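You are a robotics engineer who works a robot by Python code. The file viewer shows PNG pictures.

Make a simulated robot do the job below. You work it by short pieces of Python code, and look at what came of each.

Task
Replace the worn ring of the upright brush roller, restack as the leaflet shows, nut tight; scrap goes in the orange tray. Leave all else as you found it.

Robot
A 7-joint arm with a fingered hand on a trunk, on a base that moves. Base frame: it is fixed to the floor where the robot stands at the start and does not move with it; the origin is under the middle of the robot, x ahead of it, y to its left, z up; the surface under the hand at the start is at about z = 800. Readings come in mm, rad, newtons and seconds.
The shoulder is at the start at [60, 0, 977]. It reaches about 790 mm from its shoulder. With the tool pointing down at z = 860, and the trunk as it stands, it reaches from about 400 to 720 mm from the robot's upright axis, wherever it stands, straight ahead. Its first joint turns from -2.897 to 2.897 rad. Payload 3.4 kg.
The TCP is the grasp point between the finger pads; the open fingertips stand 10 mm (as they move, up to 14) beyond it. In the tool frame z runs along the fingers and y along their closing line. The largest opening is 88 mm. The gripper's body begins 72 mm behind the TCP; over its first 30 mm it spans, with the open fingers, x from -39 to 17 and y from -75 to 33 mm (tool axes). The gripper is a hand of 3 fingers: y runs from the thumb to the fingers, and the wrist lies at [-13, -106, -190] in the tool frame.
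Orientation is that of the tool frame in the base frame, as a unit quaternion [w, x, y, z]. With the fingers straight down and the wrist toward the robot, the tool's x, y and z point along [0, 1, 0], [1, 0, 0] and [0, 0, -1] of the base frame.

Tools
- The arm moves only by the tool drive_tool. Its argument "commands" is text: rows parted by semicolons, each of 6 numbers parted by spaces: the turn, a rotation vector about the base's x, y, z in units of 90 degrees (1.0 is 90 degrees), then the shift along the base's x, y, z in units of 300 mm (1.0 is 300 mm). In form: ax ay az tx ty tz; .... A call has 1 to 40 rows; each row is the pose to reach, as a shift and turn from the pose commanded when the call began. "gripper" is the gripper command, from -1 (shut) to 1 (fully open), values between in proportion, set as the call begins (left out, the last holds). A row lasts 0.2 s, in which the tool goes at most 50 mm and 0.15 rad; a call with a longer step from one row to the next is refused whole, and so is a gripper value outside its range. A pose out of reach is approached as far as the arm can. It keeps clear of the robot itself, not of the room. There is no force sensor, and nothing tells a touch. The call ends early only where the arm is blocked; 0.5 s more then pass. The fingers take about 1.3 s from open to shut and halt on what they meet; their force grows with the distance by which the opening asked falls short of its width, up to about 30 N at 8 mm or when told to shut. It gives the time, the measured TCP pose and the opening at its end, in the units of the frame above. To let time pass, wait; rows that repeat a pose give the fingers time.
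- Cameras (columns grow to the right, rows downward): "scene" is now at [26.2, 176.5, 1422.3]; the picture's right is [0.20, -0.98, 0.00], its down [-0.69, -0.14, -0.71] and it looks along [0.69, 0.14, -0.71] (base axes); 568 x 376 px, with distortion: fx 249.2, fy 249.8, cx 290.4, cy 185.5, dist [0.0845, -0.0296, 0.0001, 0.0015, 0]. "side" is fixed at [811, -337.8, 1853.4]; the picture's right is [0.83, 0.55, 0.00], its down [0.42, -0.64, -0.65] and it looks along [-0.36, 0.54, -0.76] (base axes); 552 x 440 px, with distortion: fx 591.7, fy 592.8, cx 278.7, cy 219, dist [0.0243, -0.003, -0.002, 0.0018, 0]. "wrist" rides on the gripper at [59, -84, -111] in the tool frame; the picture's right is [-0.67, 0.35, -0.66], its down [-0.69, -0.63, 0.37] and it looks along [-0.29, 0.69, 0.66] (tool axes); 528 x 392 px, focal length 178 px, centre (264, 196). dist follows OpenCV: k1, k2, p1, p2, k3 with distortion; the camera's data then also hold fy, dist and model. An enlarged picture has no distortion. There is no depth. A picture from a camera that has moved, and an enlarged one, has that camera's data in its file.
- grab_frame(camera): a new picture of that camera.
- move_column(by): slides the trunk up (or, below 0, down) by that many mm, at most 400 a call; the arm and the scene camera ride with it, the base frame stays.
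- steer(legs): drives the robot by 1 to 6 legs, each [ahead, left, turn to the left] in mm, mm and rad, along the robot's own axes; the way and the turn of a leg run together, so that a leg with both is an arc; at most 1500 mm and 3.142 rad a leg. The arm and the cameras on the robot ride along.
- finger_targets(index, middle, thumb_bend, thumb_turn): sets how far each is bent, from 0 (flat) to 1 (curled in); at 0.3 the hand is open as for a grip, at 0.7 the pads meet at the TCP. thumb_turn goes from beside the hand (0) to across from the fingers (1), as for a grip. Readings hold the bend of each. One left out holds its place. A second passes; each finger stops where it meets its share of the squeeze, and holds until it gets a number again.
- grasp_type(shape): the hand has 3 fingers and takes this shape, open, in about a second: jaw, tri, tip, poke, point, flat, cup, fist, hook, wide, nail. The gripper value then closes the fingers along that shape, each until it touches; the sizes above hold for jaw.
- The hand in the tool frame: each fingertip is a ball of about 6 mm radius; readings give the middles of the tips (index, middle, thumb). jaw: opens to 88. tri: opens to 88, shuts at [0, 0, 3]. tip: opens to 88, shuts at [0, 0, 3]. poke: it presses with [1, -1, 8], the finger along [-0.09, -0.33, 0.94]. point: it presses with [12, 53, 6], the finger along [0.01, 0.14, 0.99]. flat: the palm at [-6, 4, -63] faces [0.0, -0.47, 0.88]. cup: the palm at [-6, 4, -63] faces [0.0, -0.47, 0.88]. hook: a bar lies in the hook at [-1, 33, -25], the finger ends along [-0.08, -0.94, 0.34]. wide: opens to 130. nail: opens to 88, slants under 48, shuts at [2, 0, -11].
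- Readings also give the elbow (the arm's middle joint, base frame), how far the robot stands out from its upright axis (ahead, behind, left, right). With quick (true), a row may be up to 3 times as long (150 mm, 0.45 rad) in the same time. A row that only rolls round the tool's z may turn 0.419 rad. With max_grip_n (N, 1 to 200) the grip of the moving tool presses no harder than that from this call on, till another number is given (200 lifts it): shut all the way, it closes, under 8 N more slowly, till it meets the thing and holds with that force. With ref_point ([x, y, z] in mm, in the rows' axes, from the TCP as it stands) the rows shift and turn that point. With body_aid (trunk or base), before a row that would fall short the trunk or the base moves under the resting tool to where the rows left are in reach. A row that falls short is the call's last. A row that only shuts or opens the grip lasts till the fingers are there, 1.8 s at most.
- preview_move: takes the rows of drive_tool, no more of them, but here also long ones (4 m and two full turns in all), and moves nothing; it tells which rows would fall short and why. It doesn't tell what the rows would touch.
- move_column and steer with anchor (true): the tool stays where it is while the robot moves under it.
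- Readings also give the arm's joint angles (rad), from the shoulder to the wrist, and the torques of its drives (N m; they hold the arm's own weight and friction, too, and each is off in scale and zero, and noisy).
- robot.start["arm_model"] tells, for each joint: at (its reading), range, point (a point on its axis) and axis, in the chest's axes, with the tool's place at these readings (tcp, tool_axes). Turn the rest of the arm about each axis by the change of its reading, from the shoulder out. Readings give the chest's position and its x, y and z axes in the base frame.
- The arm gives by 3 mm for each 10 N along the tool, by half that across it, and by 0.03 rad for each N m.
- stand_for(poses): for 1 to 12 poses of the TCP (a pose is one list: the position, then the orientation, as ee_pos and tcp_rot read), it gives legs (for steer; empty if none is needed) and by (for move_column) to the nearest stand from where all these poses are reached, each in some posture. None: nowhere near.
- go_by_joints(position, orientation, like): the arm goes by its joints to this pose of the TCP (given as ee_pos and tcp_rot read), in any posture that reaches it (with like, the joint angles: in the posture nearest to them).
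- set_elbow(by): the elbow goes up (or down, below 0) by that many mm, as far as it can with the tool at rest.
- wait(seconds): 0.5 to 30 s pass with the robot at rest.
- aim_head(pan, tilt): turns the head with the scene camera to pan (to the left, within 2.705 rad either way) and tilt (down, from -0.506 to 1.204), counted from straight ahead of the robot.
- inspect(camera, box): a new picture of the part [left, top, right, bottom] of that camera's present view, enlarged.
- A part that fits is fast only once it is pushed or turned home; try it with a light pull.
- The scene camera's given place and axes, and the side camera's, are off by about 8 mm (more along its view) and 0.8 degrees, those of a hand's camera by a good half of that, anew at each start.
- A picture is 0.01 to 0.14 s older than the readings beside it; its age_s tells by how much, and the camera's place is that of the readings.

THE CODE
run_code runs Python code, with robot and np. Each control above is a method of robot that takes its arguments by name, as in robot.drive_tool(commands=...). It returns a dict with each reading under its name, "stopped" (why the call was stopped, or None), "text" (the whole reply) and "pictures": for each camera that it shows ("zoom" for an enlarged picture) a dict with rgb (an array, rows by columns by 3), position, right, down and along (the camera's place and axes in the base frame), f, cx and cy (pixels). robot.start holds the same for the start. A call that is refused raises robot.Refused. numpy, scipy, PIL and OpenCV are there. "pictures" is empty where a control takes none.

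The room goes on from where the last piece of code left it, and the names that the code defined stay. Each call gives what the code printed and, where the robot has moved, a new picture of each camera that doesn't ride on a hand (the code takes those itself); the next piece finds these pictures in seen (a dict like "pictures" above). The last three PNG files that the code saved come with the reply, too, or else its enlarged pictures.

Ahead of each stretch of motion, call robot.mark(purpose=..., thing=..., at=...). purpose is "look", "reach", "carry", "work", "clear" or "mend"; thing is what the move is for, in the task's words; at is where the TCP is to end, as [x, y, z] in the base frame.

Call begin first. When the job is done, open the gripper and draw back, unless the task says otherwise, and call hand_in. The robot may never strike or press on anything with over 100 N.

Request:
begin()

```text
The code runs in /workdir/runs/start0.
t: 0.0
ee_pos: [455.7, 91.5, 1024.4]
tcp_rot: [0.0, 0.707, 0.707, 0.0]
grip_width: 87.6
shape: jaw
bend: [0.3, 0.3, 0.3, 0.97]
fingertips: [[5.1, 49.0, 1.5], [-9.2, 50.4, 2.9], [0.2, -49.4, 1.2]]
joint angles: [-0.035, -0.175, 0.202, 1.93, -0.162, 0.761, 0.328]
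joint torques: [-0.3, -3.76, -0.52, -5.21, -0.07, -0.4, -0.02]
elbow: [46.7, 7.3, 1237.9]
trunk travel left (down, up): [-450.0, 140.0]
robot x, y, heading: [0.8, -2.8, -0.004]
stands out: [520.0, 245.0, 250.0, 237.0]
chest position: [0.4, 0.7, 978.7]
chest axes: [[1.0, 0.0, 0.0005], [0.0, 1.0, -0.0007], [-0.0005, 0.0007, 1.0]]
head pan, tilt: [0.199, 0.785]
at 0 s; pictures: scene, side
```

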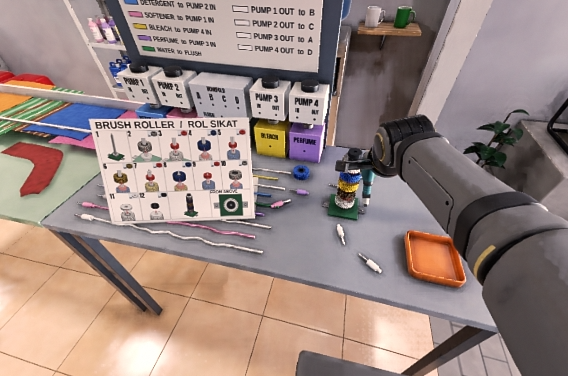

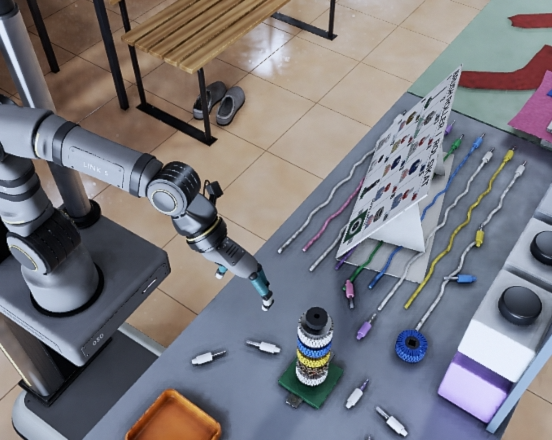

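```python
from PIL import Image
import cv2, json
def save(p,name,scale=1):
    im=Image.fromarray(np.asarray(p['rgb']).astype(np.uint8))
    if scale!=1: im=im.resize((int(im.width*scale),int(im.height*scale)),Image.LANCZOS)
    im.save(name)
def zoom(cam,box,name=None):
    r=robot.inspect(camera=cam,box=box)
    p=r['pictures']['zoom']
    if name: save(p,name)
    return p
print(robot.start.keys())
print({k:v for k,v in robot.start.items() if k not in ('pictures','text')})
for k,p in robot.start['pictures'].items():
    print(k,{a:b for a,b in p.items() if a!='rgb'})
p=zoom('scene',[85,110,265,230],'leaf.png'); print(p['rgb'].shape,{a:b for a,b in p.items() if a!='rgb'})
p=zoom('side',[265,290,375,420],'roller.png')
p=zoom('scene',[280,135,400,235],'roller2.png')
```

```text
dict_keys(['stopped', 'text', 't', 'ee_pos', 'tcp_rot', 'grip_width', 'shape', 'bend', 'fingertips', 'joint angles', 'joint torques', 'elbow', 'trunk travel left (down, up)', 'robot x, y, heading', 'stands out', 'chest position', 'chest axes', 'head pan, tilt', 'pictures', 'arm_model'])
{'stopped': None, 't': 0.0, 'ee_pos': [455.7, 91.5, 1024.4], 'tcp_rot': [0.0, 0.707, 0.707, 0.0], 'grip_width': 87.6, 'shape': 'jaw', 'bend': [0.3, 0.3, 0.3, 0.97], 'fingertips': [[5.1, 49.0, 1.5], [-9.2, 50.4, 2.9], [0.2, -49.4, 1.2]], 'joint angles': [-0.035, -0.175, 0.202, 1.93, -0.162, 0.761, 0.328], 'joint torques': [-0.3, -3.76, -0.52, -5.21, -0.07, -0.4, -0.02], 'elbow': [46.7, 7.3, 1237.9], 'trunk travel left (down, up)': [-450.0, 140.0], 'robot x, y, heading': [0.8, -2.8, -0.004], 'stands out': [520.0, 245.0, 250.0, 237.0], 'chest position': [0.4, 0.7, 978.7], 'chest axes': [[1.0, 0.0, 0.0005], [0.0, 1.0, -0.0007], [-0.0005, 0.0007, 1.0]], 'head pan, tilt': [0.199, 0.785], 'arm_model': {'at': [-0.03508, -0.17506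, 0.20281, 1.92981, -0.16284, 0.76009, 0.32812], 'range': [[-2.86234, 2.86234], [-1.46608, 2.05949], [-2.56563, 2.56563], [0.03491, 2.56563], [-2.86234, 2.86234], [-2.00713, 2.00713], [-3.00197, 3.00197]], 'point': [[60.4, -0.5, -153.2], [60.5, -0.6, 0.3], [47.0, -1.2, 77.3], [48.1, 5.6, 262.6], [149.2, 30.4, 277.6], [351.3, 77.3, 238.2], [393.4, 77.4, 182.3]], 'axis': [[-0.0005, 0.0007, -1.0], [-0.035, 0.9994, 0.0007], [-0.1735, -0.0067, 0.9848], [-0.2325, 0.972, -0.0343], [0.9569, 0.2223, -0.1867], [-0.2576, 0.9467, -0.1931], [0.6013, 0.0007, -0.799]], 'slides': [False, False, False, False, False, False, False], 'tcp': [457.1, 90.2, 48.4], 'tool_axes': [[-0.0002, 1.0, 0.0007], [1.0, 0.0002, -0.0006], [-0.0006, 0.0007, -1.0]]}}
scene {'position': array([  26.2,  176.5, 1422.3]), 'right': array([ 1.981e-01, -9.802e-01,  8.000e-04]), 'down': array([-0.693 , -0.1406, -0.707 ]), 'along': array([ 0.6931,  0.1396, -0.7072]), 'f': 249.2, 'cx': 290.4, 'cy': 185.5, 'fy': 249.8, 'dist': array([ 0.0845, -0.0296,  0.0001,  0.0015,  0.    ]), 'model': 'radial', 'age_s': 0.038}
wrist {'position': array([ 371.3,  149.6, 1135.4]), 'right': array([ 0.3489, -0.6705,  0.6547]), 'down': array([-0.6293, -0.6853, -0.3665]), 'along': array([ 0.6944, -0.2842, -0.661 ]), 'f': 177.6, 'cx': 264.0, 'cy': 196.0, 'age_s': 0.05}
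side {'position': array([ 811. , -337.8, 1853.4]), 'right': array([0.8341, 0.5516, 0.    ]), 'down': array([ 0.4207, -0.6361, -0.6469]), 'along': array([-0.3568,  0.5396, -0.7626]), 'f': 591.7, 'cx': 278.7, 'cy': 219.0, 'fy': 592.8, 'dist': array([ 0.0243, -0.003 , -0.002 ,  0.0018,  0.    ]), 'model': 'radial', 'age_s': 0.037}
(377, 568, 3) {'position': array([  26.2,  176.5, 1422.3]), 'right': array([ 1.981e-01, -9.802e-01,  8.000e-04]), 'down': array([-0.693 , -0.1406, -0.707 ]), 'along': array([ 0.6931,  0.1396, -0.7072]), 'f': 788.8, 'cx': 637.0, 'cy': 236.4, 'age_s': 0.038}
at 0 s; pictures: leaf.png, roller.png, roller2.png
```

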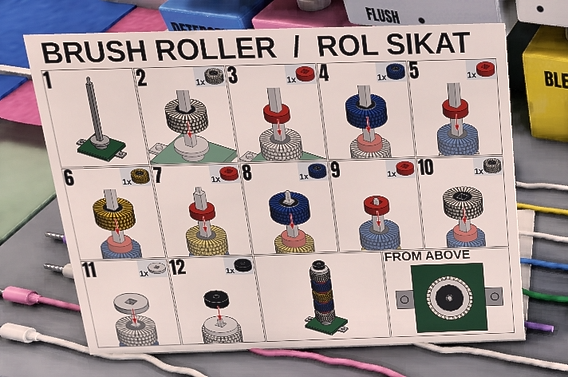

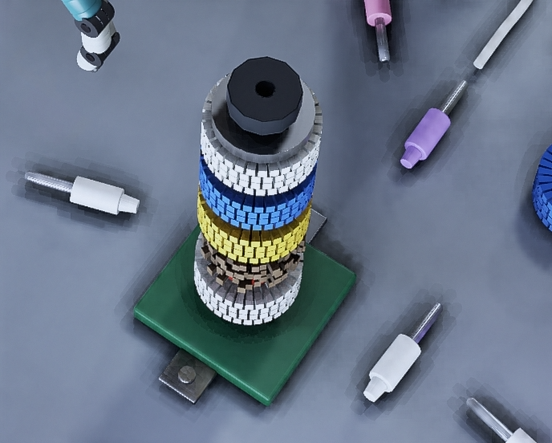

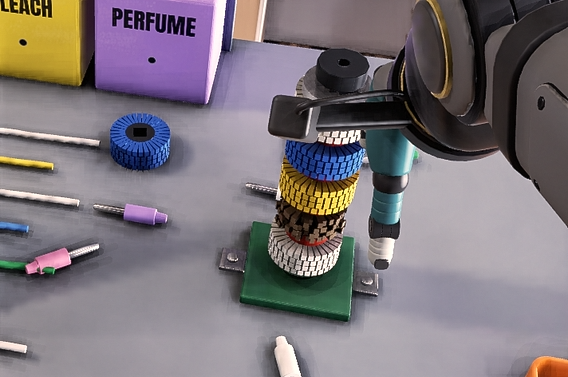

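```python
p=zoom('scene',[95,128,180,185]);save(p,'l1.png',2)
p=zoom('scene',[168,124,253,181]);save(p,'l2.png',2)
p=zoom('scene',[100,165,185,225]);save(p,'l3.png',2)
```

```text
at 0 s; pictures: l1.png, l2.png, l3.png
```

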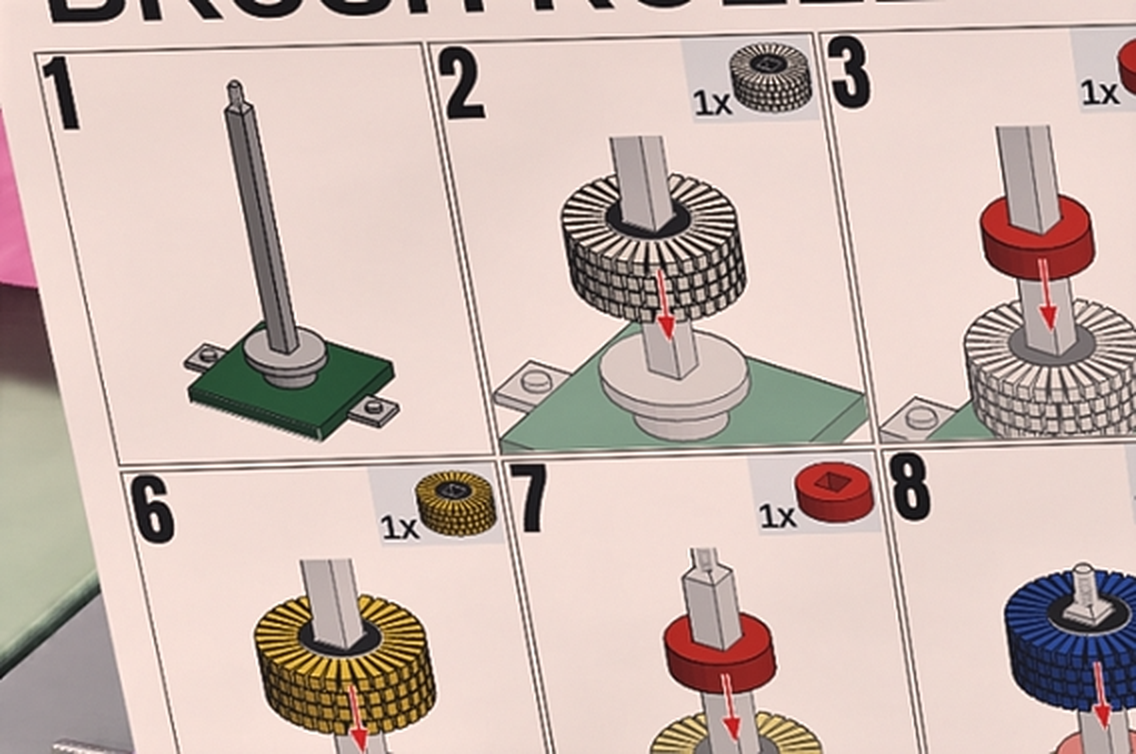

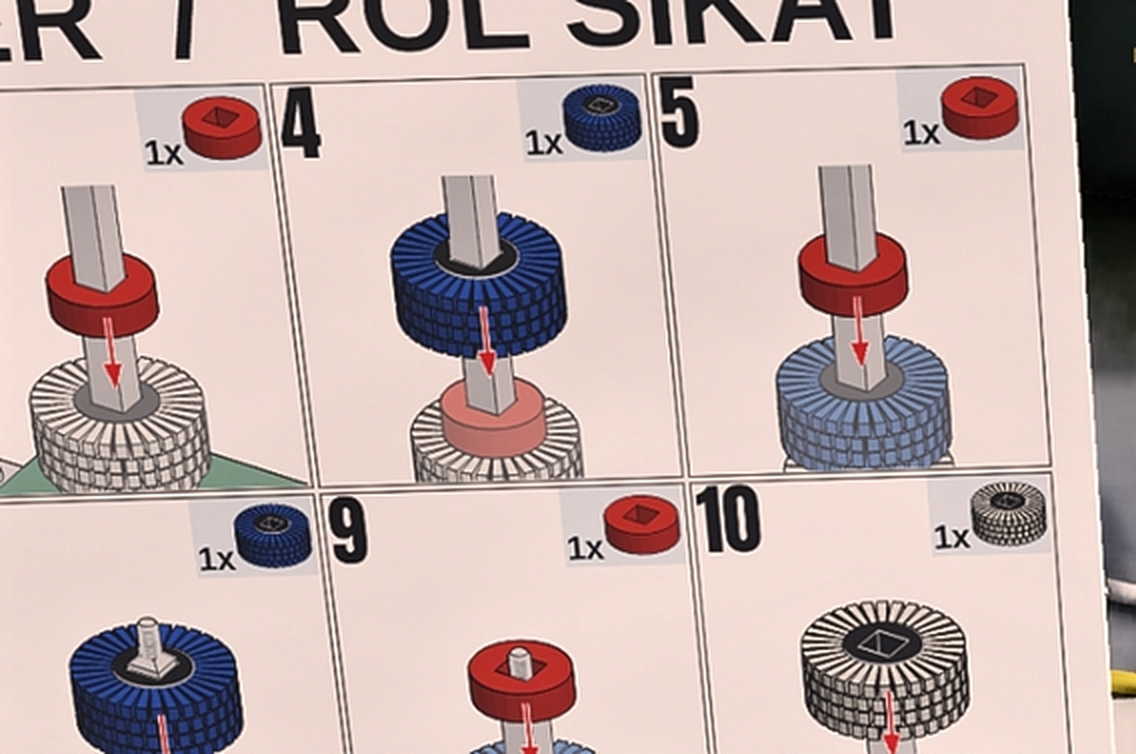

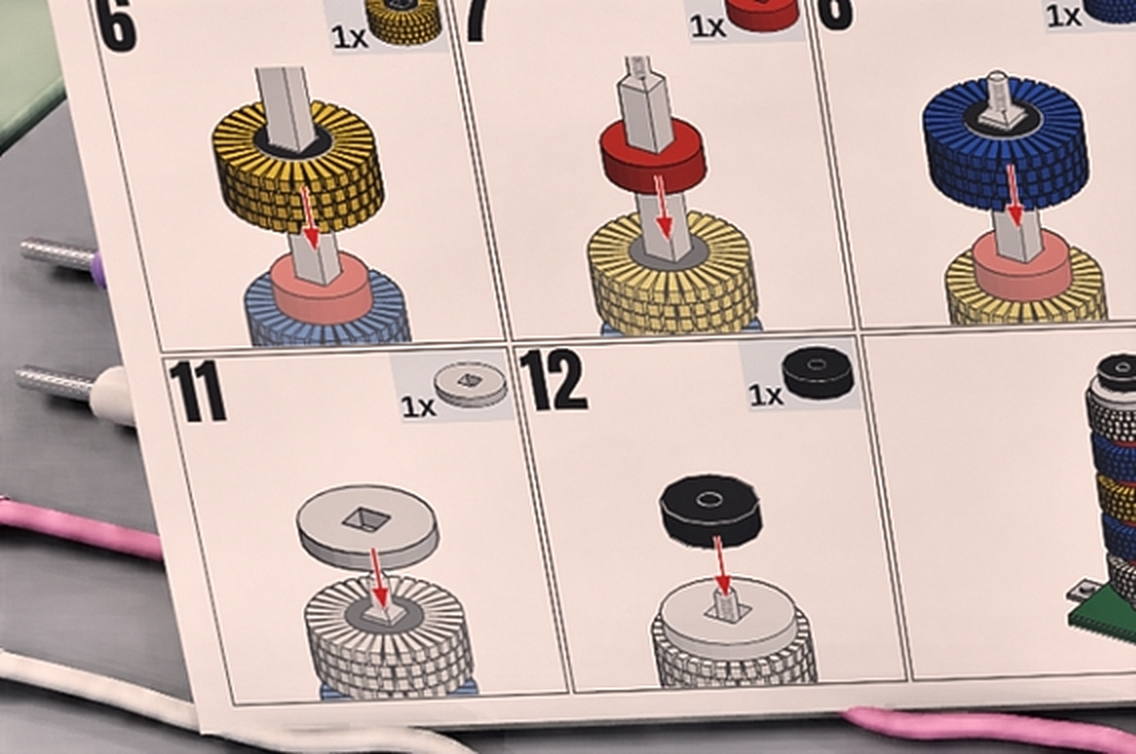

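```python
p=zoom('scene',[168,160,258,222]);save(p,'l4.png',2)
p=zoom('side',[385,320,440,375]);save(p,'l5.png',2)
p=zoom('side',[280,300,350,400]);save(p,'l6.png',2)
```

```text
at 0 s; pictures: l4.png, l5.png, l6.png
```

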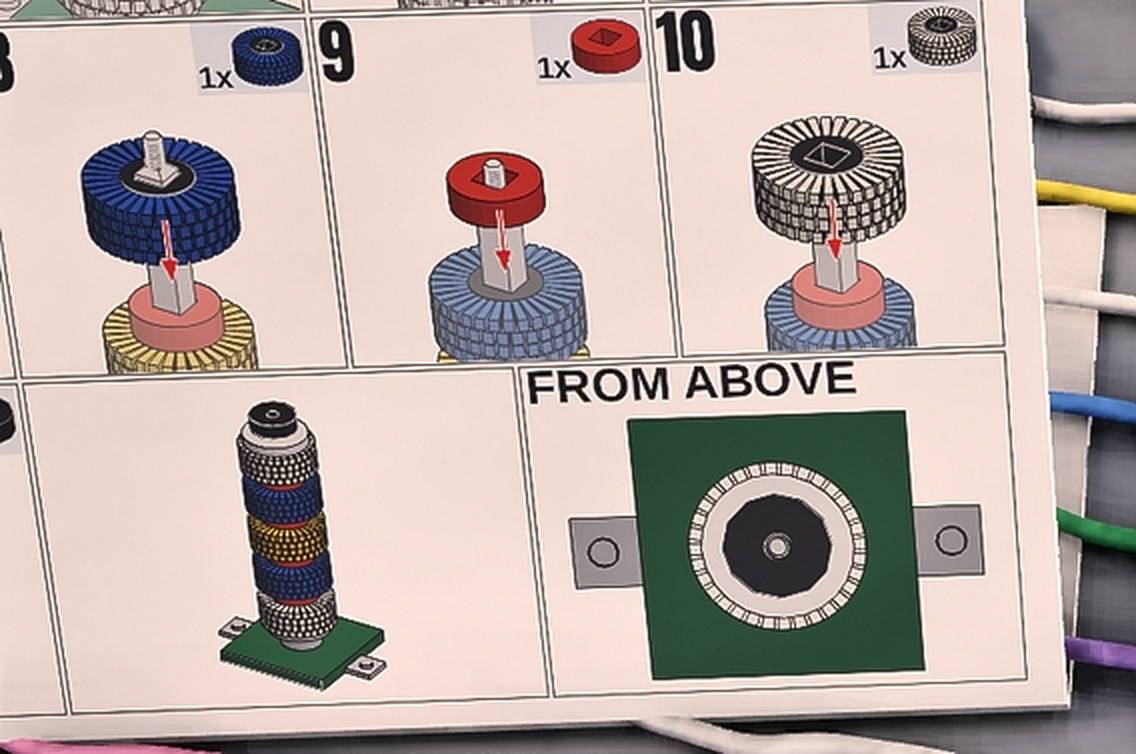

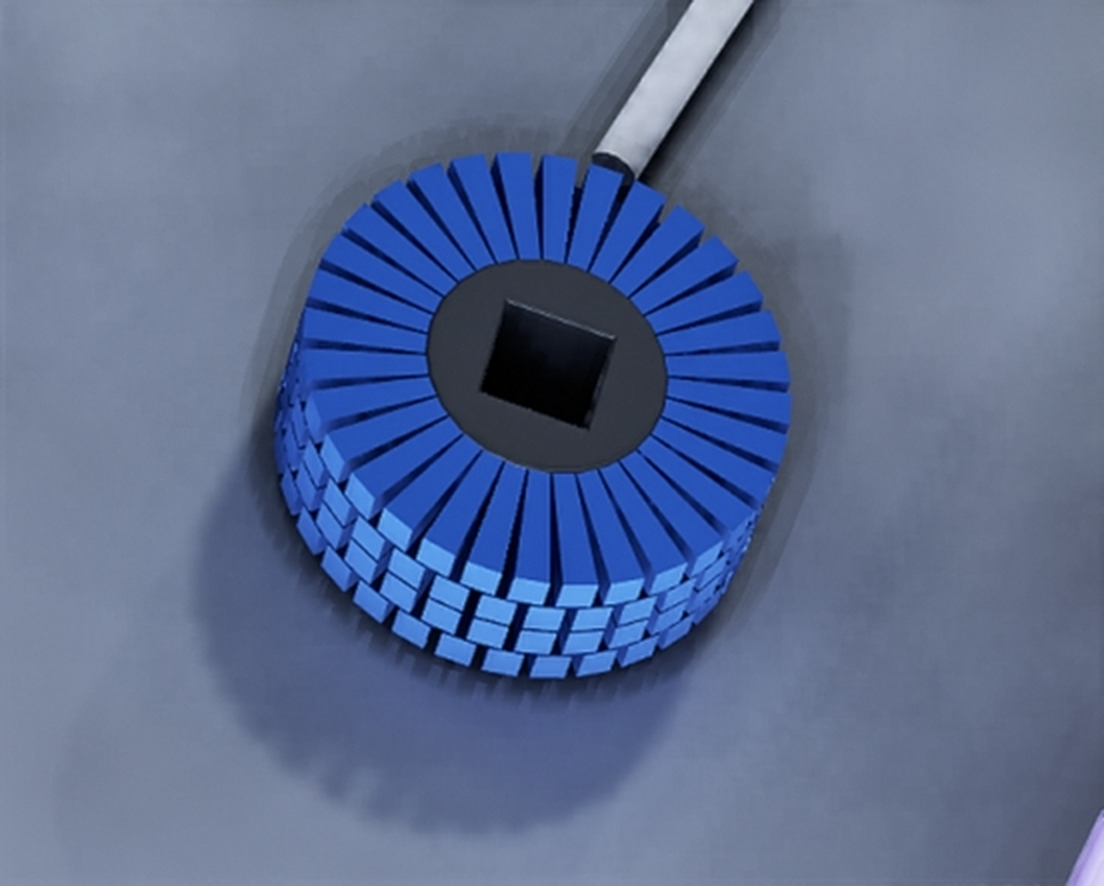

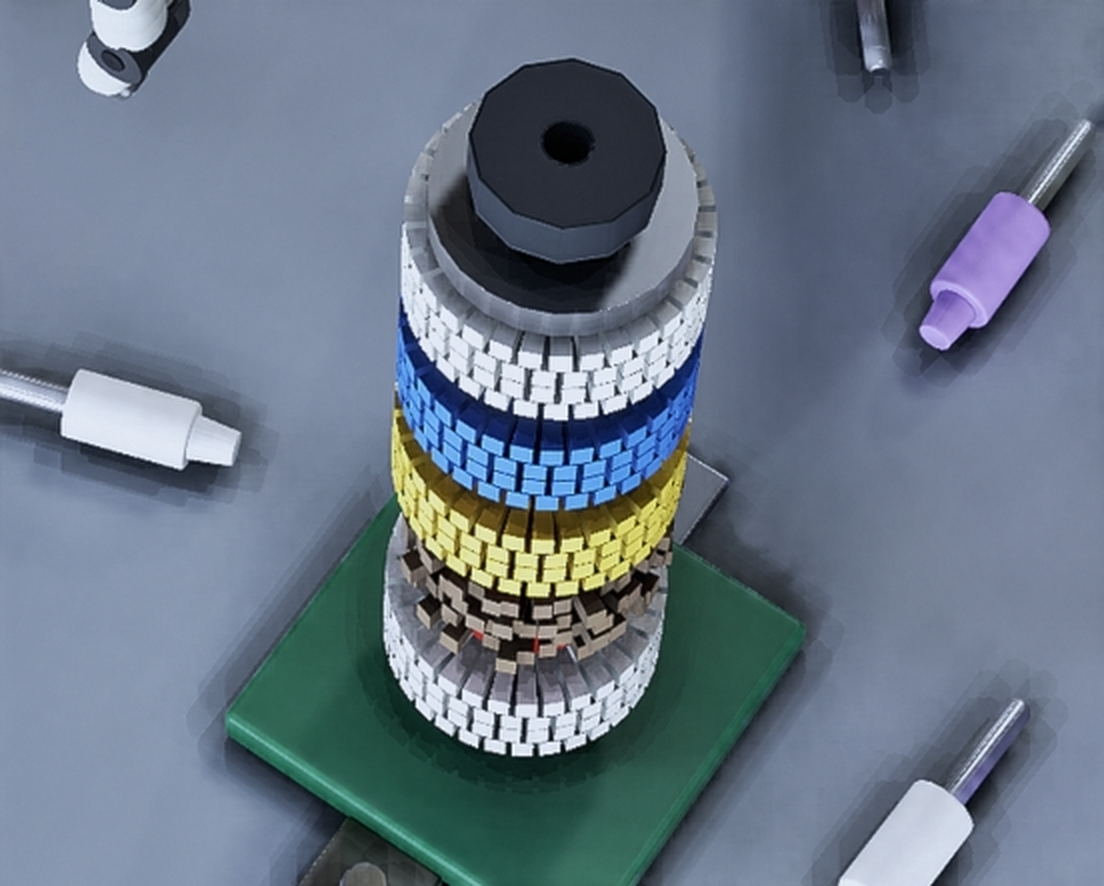

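```python
from scipy.spatial.transform import Rotation as Rot
def ray(p,u,v):
    f=p['f']; fy=p.get('fy',f)
    if 'dist' in p and p['dist'] is not None:
        K=np.array([[f,0,p['cx']],[0,fy,p['cy']],[0,0,1.]])
        x,y=cv2.undistortPoints(np.array([[[u,v]]],float),K,np.array(p['dist'],float))[0,0]
    else: x,y=(u-p['cx'])/f,(v-p['cy'])/fy
    d=x*np.array(p['right'])+y*np.array(p['down'])+np.array(p['along'])
    return np.array(p['position'],float),d/np.linalg.norm(d)
def onz(p,u,v,z):
    o,d=ray(p,u,v); return o+d*(z-o[2])/d[2]
def proj(p,X):
    X=np.atleast_2d(np.array(X,float))-np.array(p['position'])
    x=X@np.array(p['right']);y=X@np.array(p['down']);z=X@np.array(p['along'])
    x=x/z;y=y/z
    if 'dist' in p and p['dist'] is not None:
        k1,k2,p1,p2,k3=p['dist'];r2=x*x+y*y;s=1+k1*r2+k2*r2*r2+k3*r2**3
        x,y=x*s+2*p1*x*y+p2*(r2+2*x*x),y*s+p1*(r2+2*y*y)+2*p2*x*y
    return np.stack([p['f']*x+p['cx'],p.get('fy',p['f'])*y+p['cy']],1)
def tri(rays):
    A=np.zeros((3,3));b=np.zeros(3)
    for o,d in rays:
        M=np.eye(3)-np.outer(d,d);A+=M;b+=M@o
    X=np.linalg.solve(A,b)
    return X,[float(np.linalg.norm(np.cross(X-o,d))) for o,d in rays]
w0=robot.grab_frame(camera='wrist')['pictures']['wrist'];save(w0,'w.png',2)
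s0=robot.grab_frame(camera='scene')['pictures']['scene'];save(s0,'s.png',2.5)
d0=robot.grab_frame(camera='side')['pictures']['side'];save(d0,'d.png',2.5)
```

```text
at 0 s; pictures: w.png, s.png, d.png
```

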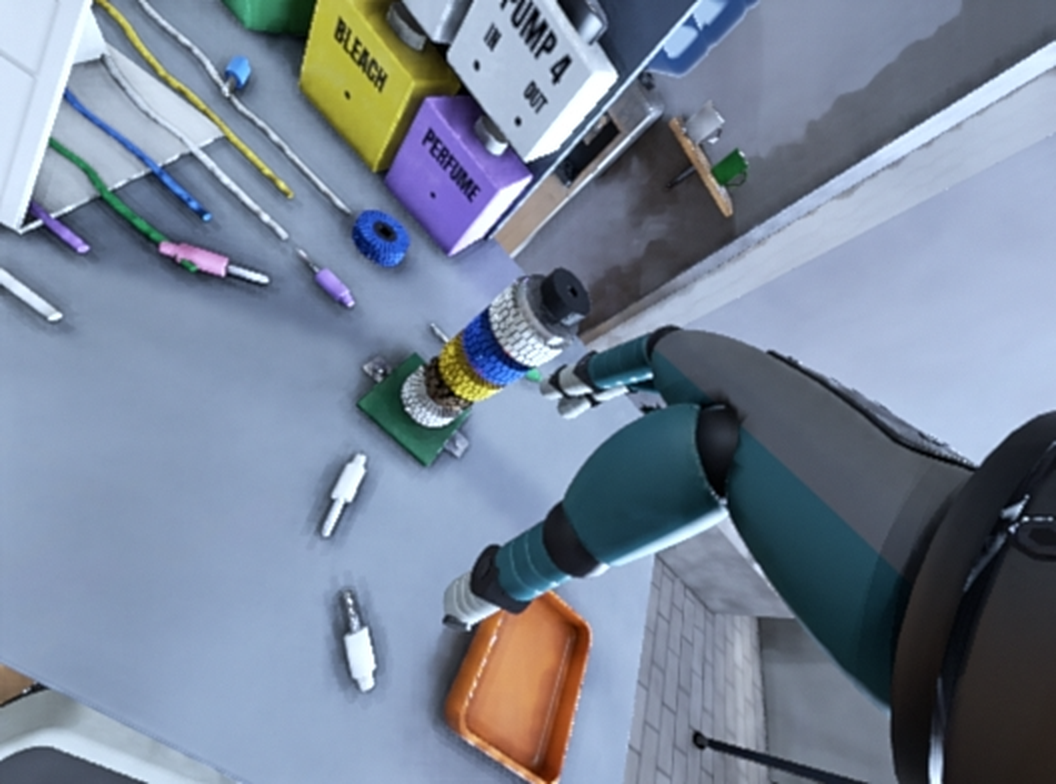

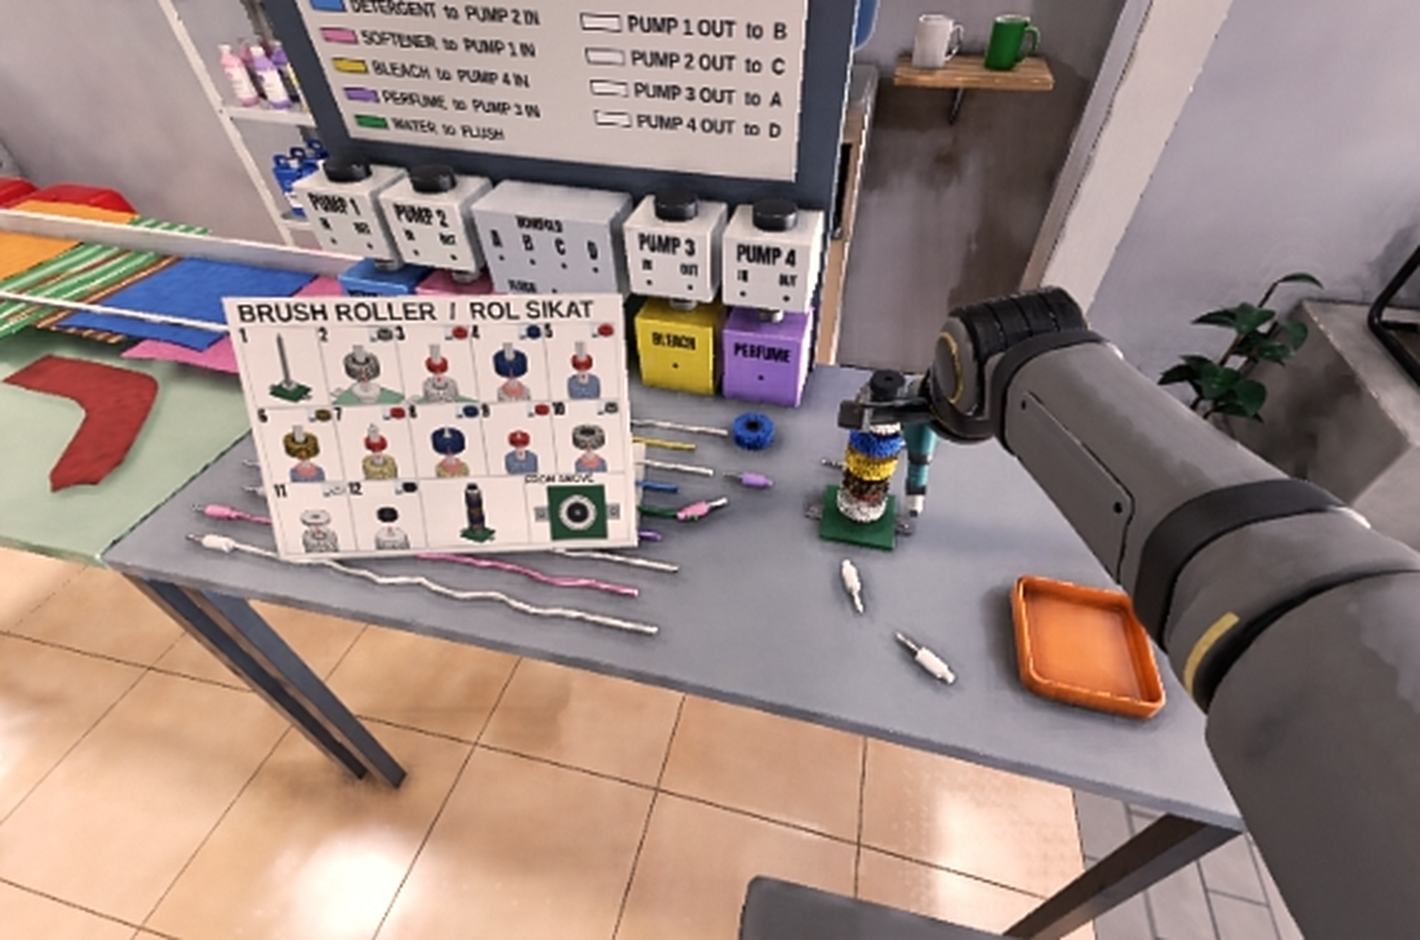

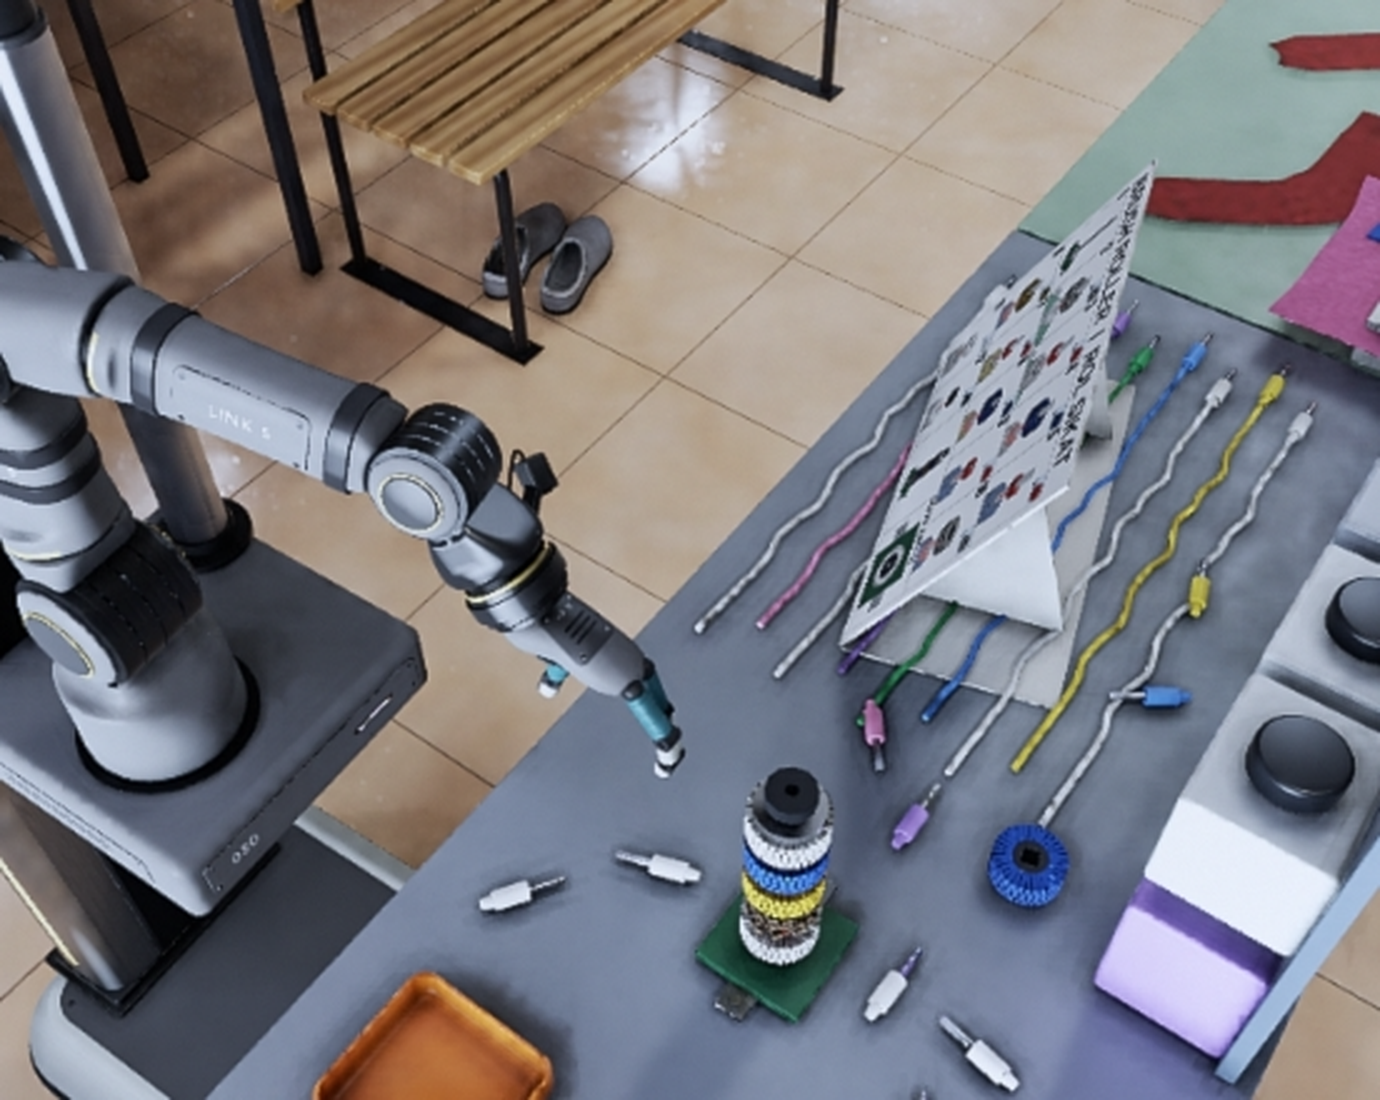

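```python
zA=zoom('scene',[300,140,400,225]);save(zA,'a.png',2)
zB=zoom('side',[265,295,365,415]);save(zB,'b.png',2)
zC=zoom('wrist',[165,100,325,245]);save(zC,'c.png',2)
for z in (zA,zB,zC): print(z['rgb'].shape,z['f'],z['cx'],z['cy'])
```

```text
(377, 568, 3) 1109.4 22.8 201.4
(443, 552, 3) 2189.3 142.0 -280.5
(392, 528, 3) 480.1 315.4 259.5
at 0 s; pictures: a.png, b.png, c.png
```

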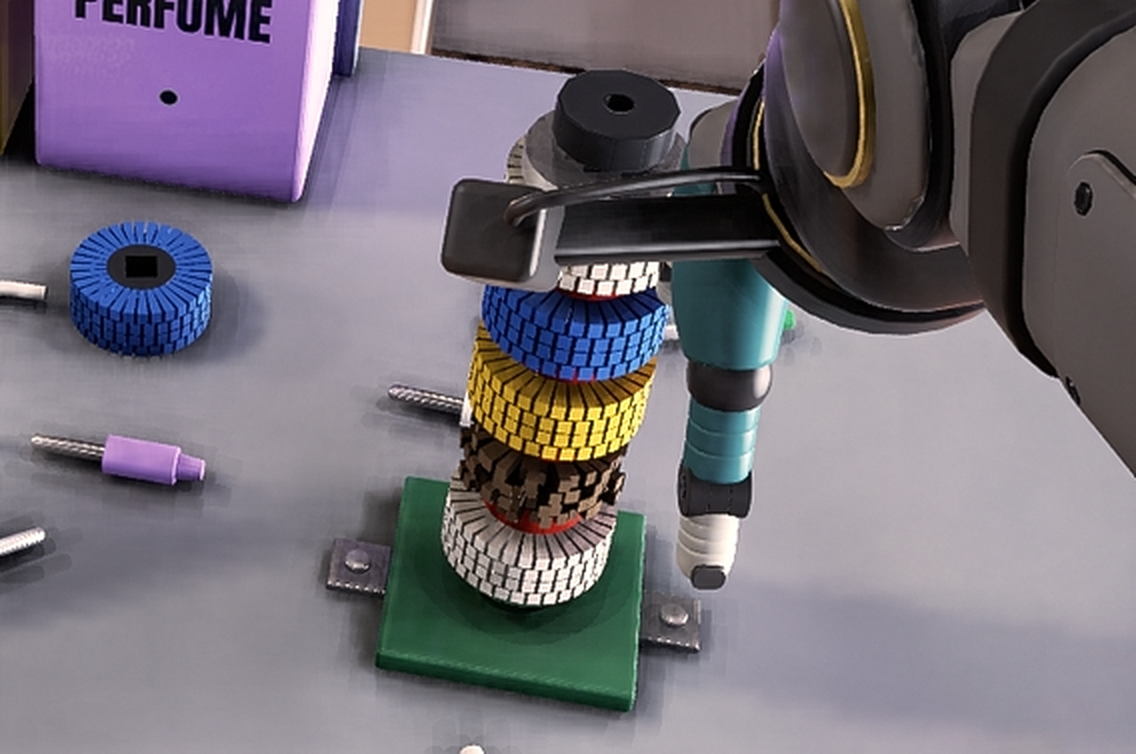

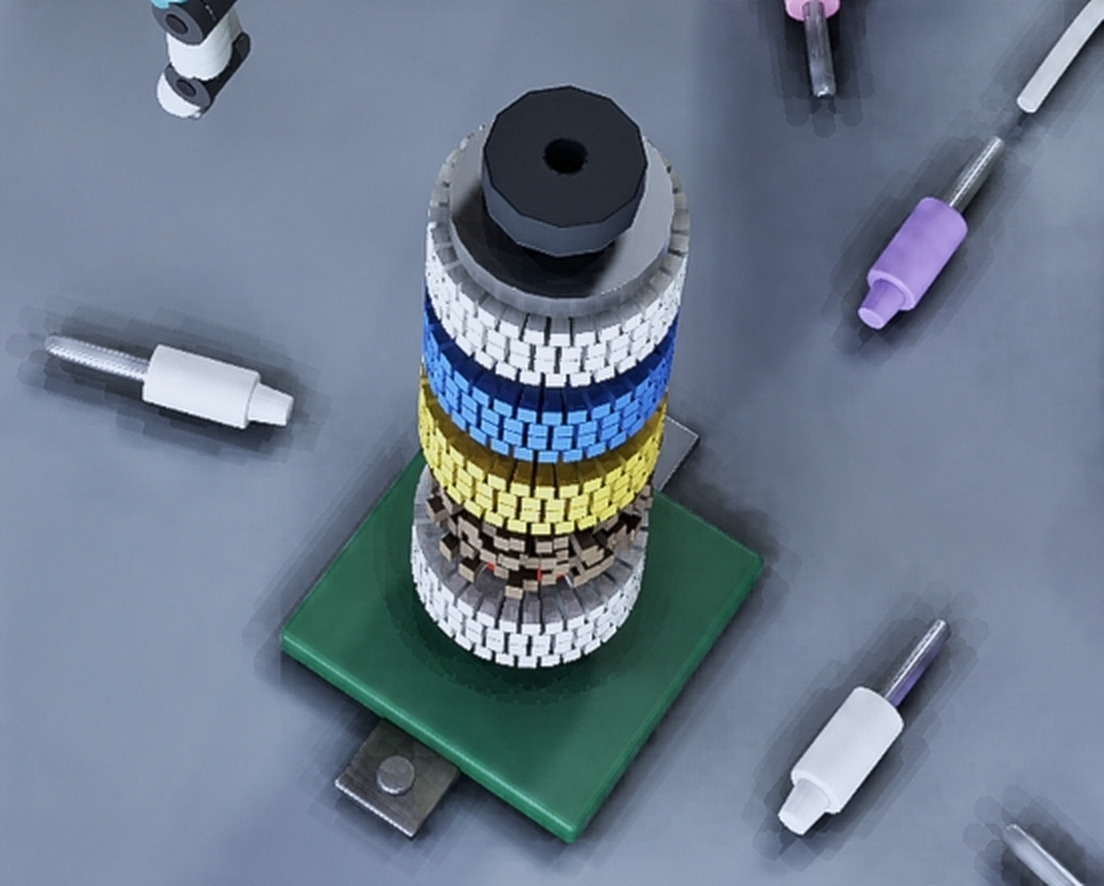

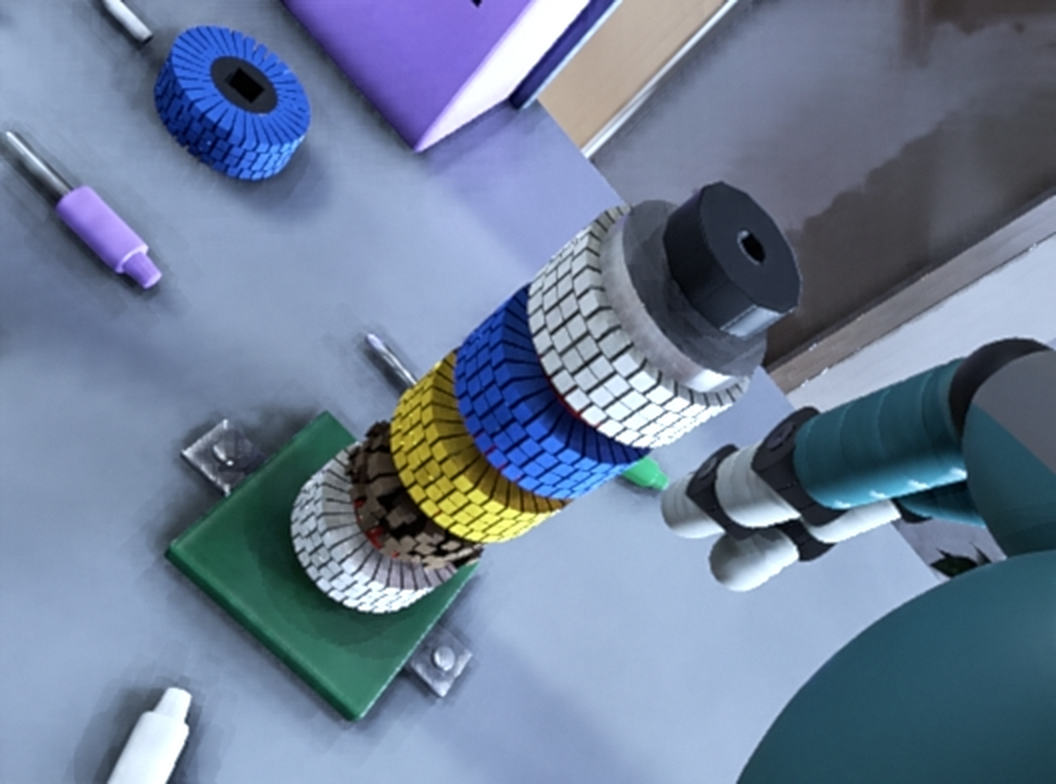

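```python
from scipy.optimize import least_squares
zD=zoom('side',[385,320,440,375])
def q2R(q): return Rot.from_quat([q[1],q[2],q[3],q[0]]).as_matrix()
def R2q(R):
    q=Rot.from_matrix(R).as_quat(); return [q[3],q[0],q[1],q[2]]
def corr(p,c):
    # c: 6-vector: shift (mm, camera axes), rotation (rad, camera axes)
    M=np.stack([p['right'],p['down'],p['along']],1)
    U,_,Vt=np.linalg.svd(M);M=U@Vt
    M2=M@Rot.from_rotvec(c[3:]).as_matrix()
    q=dict(p);q['position']=np.array(p['position'])+M@c[:3];q['right'],q['down'],q['along']=M2.T
    return q
OBS=[]  # cam, pic, name, u, v, sigma
def ob(cam,p,name,u,v,s=2,sig=0.7): OBS.append((cam,{k:x for k,x in p.items() if k!='rgb'},name,u/s,v/s,sig))
for n,uv in dict(nut=(619,102),nl=(377,654),nr=(633,697),fr=(645,514),fl=(406,478),br=(674,612),bl=(358,559),sp=(141,266),pt=(33,440),pe=(203,469),wt=(390,391)).items(): ob('scene',zA,n,*uv)
for n,uv in dict(nut=(565,156),nr=(282,637),fr=(572,835),fl=(764,562),br=(396,773),pt=(1001,142),pe=(872,318),wt=(943,624)).items(): ob('side',zB,n,*uv,sig=1)
for n,uv in dict(nut=(751,246),nl=(166,551),nr=(356,714),fl=(327,411),br=(445,657),bl=(225,452),sp=(244,85),pt=(10,135),pe=(152,280),wt=(370,338)).items(): ob('wrist',zC,n,*uv)
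ob('side',zD,'sp',548,364,sig=1.5)
st=robot.start;R0=q2R(st['tcp_rot']);P0=np.array(st['ee_pos'])
KNOWN={'ti0':P0+R0@st['fingertips'][0],'tm0':P0+R0@st['fingertips'][1],'tt0':P0+R0@st['fingertips'][2]}
for cam,p in (('scene',zA),('side',zB),('wrist',zC)):
    print(cam,{k:(2*proj(p,v)[0]).round() for k,v in KNOWN.items()})
CAL={k:np.zeros(6) for k in ('scene','side','wrist')}
PTS={}
def bundle(extra=None,verbose=True):
    names=sorted({o[2] for o in OBS}-set(KNOWN))
    X0=[]
    for n in names:
        X0.append(PTS[n] if n in PTS else tri([ray(o[1],o[3],o[4]) for o in OBS if o[2]==n])[0])
    cams=['scene','side','wrist']
    sg={'scene':[5,5,8,.008,.008,.008],'side':[5,5,8,.008,.008,.008],'wrist':[3,3,4,.005,.005,.005]}
    def un(x):
        return {c:x[6*i:6*i+6] for i,c in enumerate(cams)},{**KNOWN,**{n:x[18+3*i:21+3*i] for i,n in enumerate(names)}}
    def res(x):
        C,P=un(x);r=[]
        for cam,p,n,u,v,s in OBS: r+=list((proj(corr(p,C[cam]),P[n])[0]-[u,v])/s)
        for c in cams: r+=list(C[c]/sg[c])
        if extra: r+=list(extra(P))
        return np.array(r)
    x0=np.concatenate([CAL[c] for c in cams]+X0)
    s=least_squares(res,x0,x_scale='jac',loss='soft_l1',f_scale=2)
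    C,P=un(s.x);CAL.update(C);PTS.update({n:P[n] for n in names})
    if verbose:
        r=res(s.x)
        print('res',[(o[0][:2],o[2],round(float(np.hypot(*r[2*i:2*i+2])),1)) for i,o in enumerate(OBS) if np.hypot(*r[2*i:2*i+2])>1.5])
        for c in cams: print(c,C[c][:3].round(1),np.degrees(C[c][3:]).round(2))
        for n in names: print(n,P[n].round(1))
def extra(P):
    zs=[P[k][2] for k in('nl','nr','fr','fl')];m=np.mean(zs)
    ctr=sum(P[k] for k in('nl','nr','fr','fl'))/4
    return [(z-m)/0.3 for z in zs]+list((ctr[:2]-P['nut'][:2])/0.5)
bundle(extra)
for cam,p in (('scene',zA),('side',zB),('wrist',zC)):
    print(cam,{k:(2*proj(corr(p,CAL[cam]),v)[0]).round() for k,v in KNOWN.items()})
```

```text
scene {'ti0': array([681., 263.]), 'tm0': array([734., 270.]), 'tt0': array([703., 530.])}
side {'ti0': array([213.,  31.]), 'tm0': array([182.,  83.]), 'tt0': array([-153., -155.])}
wrist {'ti0': array([675., 485.]), 'tm0': array([721., 535.]), 'tt0': array([ 443., 1010.])}
res [('wr', 'nr', 2.0)]
scene [ 1.1  1.2 -1.9] [0.75 0.13 0.42]
side [-2.3 -1.7  0.1] [ 0.04 -0.13 -0.05]
wrist [-0.1 -1.1  1.7] [ 0.01 -0.27 -0.06]
bl [582.3 168.1 809.5]
br [580.   53.6 808.1]
fl [628.7 153.7 808.8]
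fr [625.3  64.2 808.9]
nl [538.3 157.2 808.9]
nr [536.7  68.5 808.7]
nut [ 582.5  111.1 1025.3]
pe [617.9 231.2 808.6]
pt [621.5 298.3 808.7]
sp [712.3 271.2 825.3]
wt [675.  163.6 808.9]
scene {'ti0': array([669., 284.]), 'tm0': array([721., 291.]), 'tt0': array([692., 549.])}
side {'ti0': array([232.,  41.]), 'tm0': array([201.,  93.]), 'tt0': array([-134., -145.])}
wrist {'ti0': array([681., 491.]), 'tm0': array([726., 541.]), 'tt0': array([ 445., 1027.])}
at 0 s; pictures: 017_zoom.png
```

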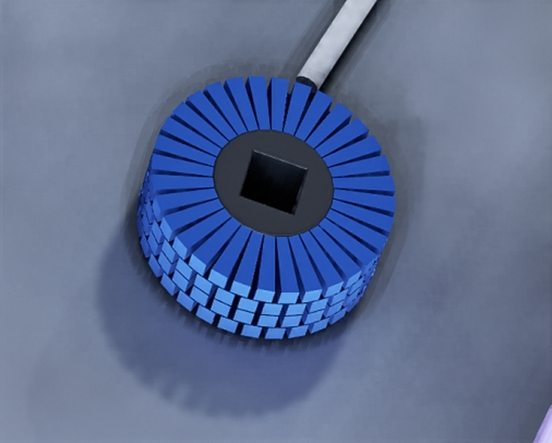

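```python
def overlay(p,cam,pts,name,s=2,lines=None,cal=True):
    q=corr(p,CAL[cam]) if cal else p
    im=cv2.resize(np.ascontiguousarray(p['rgb']).astype(np.uint8),None,fx=s,fy=s,interpolation=cv2.INTER_CUBIC)
    for k,X in pts.items():
        u,v=proj(q,X)[0]*s
        if abs(u)<1e4 and abs(v)<1e4:
            cv2.drawMarker(im,(int(round(u)),int(round(v))),(255,0,255),cv2.MARKER_CROSS,12,1)
            cv2.putText(im,k,(int(u)+6,int(v)-6),cv2.FONT_HERSHEY_SIMPLEX,0.45,(255,0,255),1)
    for L in (lines or []):
        uv=proj(q,L)*s
        cv2.polylines(im,[np.round(uv*16).astype(np.int32)],False,(0,255,0),1,cv2.LINE_AA,4)
    Image.fromarray(im).save(name)
def ball(p,cam,X,r=6):
    q=corr(p,CAL[cam]);d=X-q['position'];d/=np.linalg.norm(d);a=np.cross(d,[0,0,1.]);a/=np.linalg.norm(a);b=np.cross(d,a)
    t=np.linspace(0,2*np.pi,30);return X+r*(np.outer(np.cos(t),a)+np.outer(np.sin(t),b))
fA=zoom('scene',[345,180,385,215]);fB=zoom('side',[205,255,285,320]);fC=zoom('wrist',[205,160,325,330])
for p,c,n in((fA,'scene','a.png'),(fB,'side','b.png'),(fC,'wrist','c.png')):
    overlay(p,c,KNOWN,n,lines=[ball(p,c,X) for X in KNOWN.values()])
```

```text
at 0 s; pictures: a.png, b.png, c.png
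```

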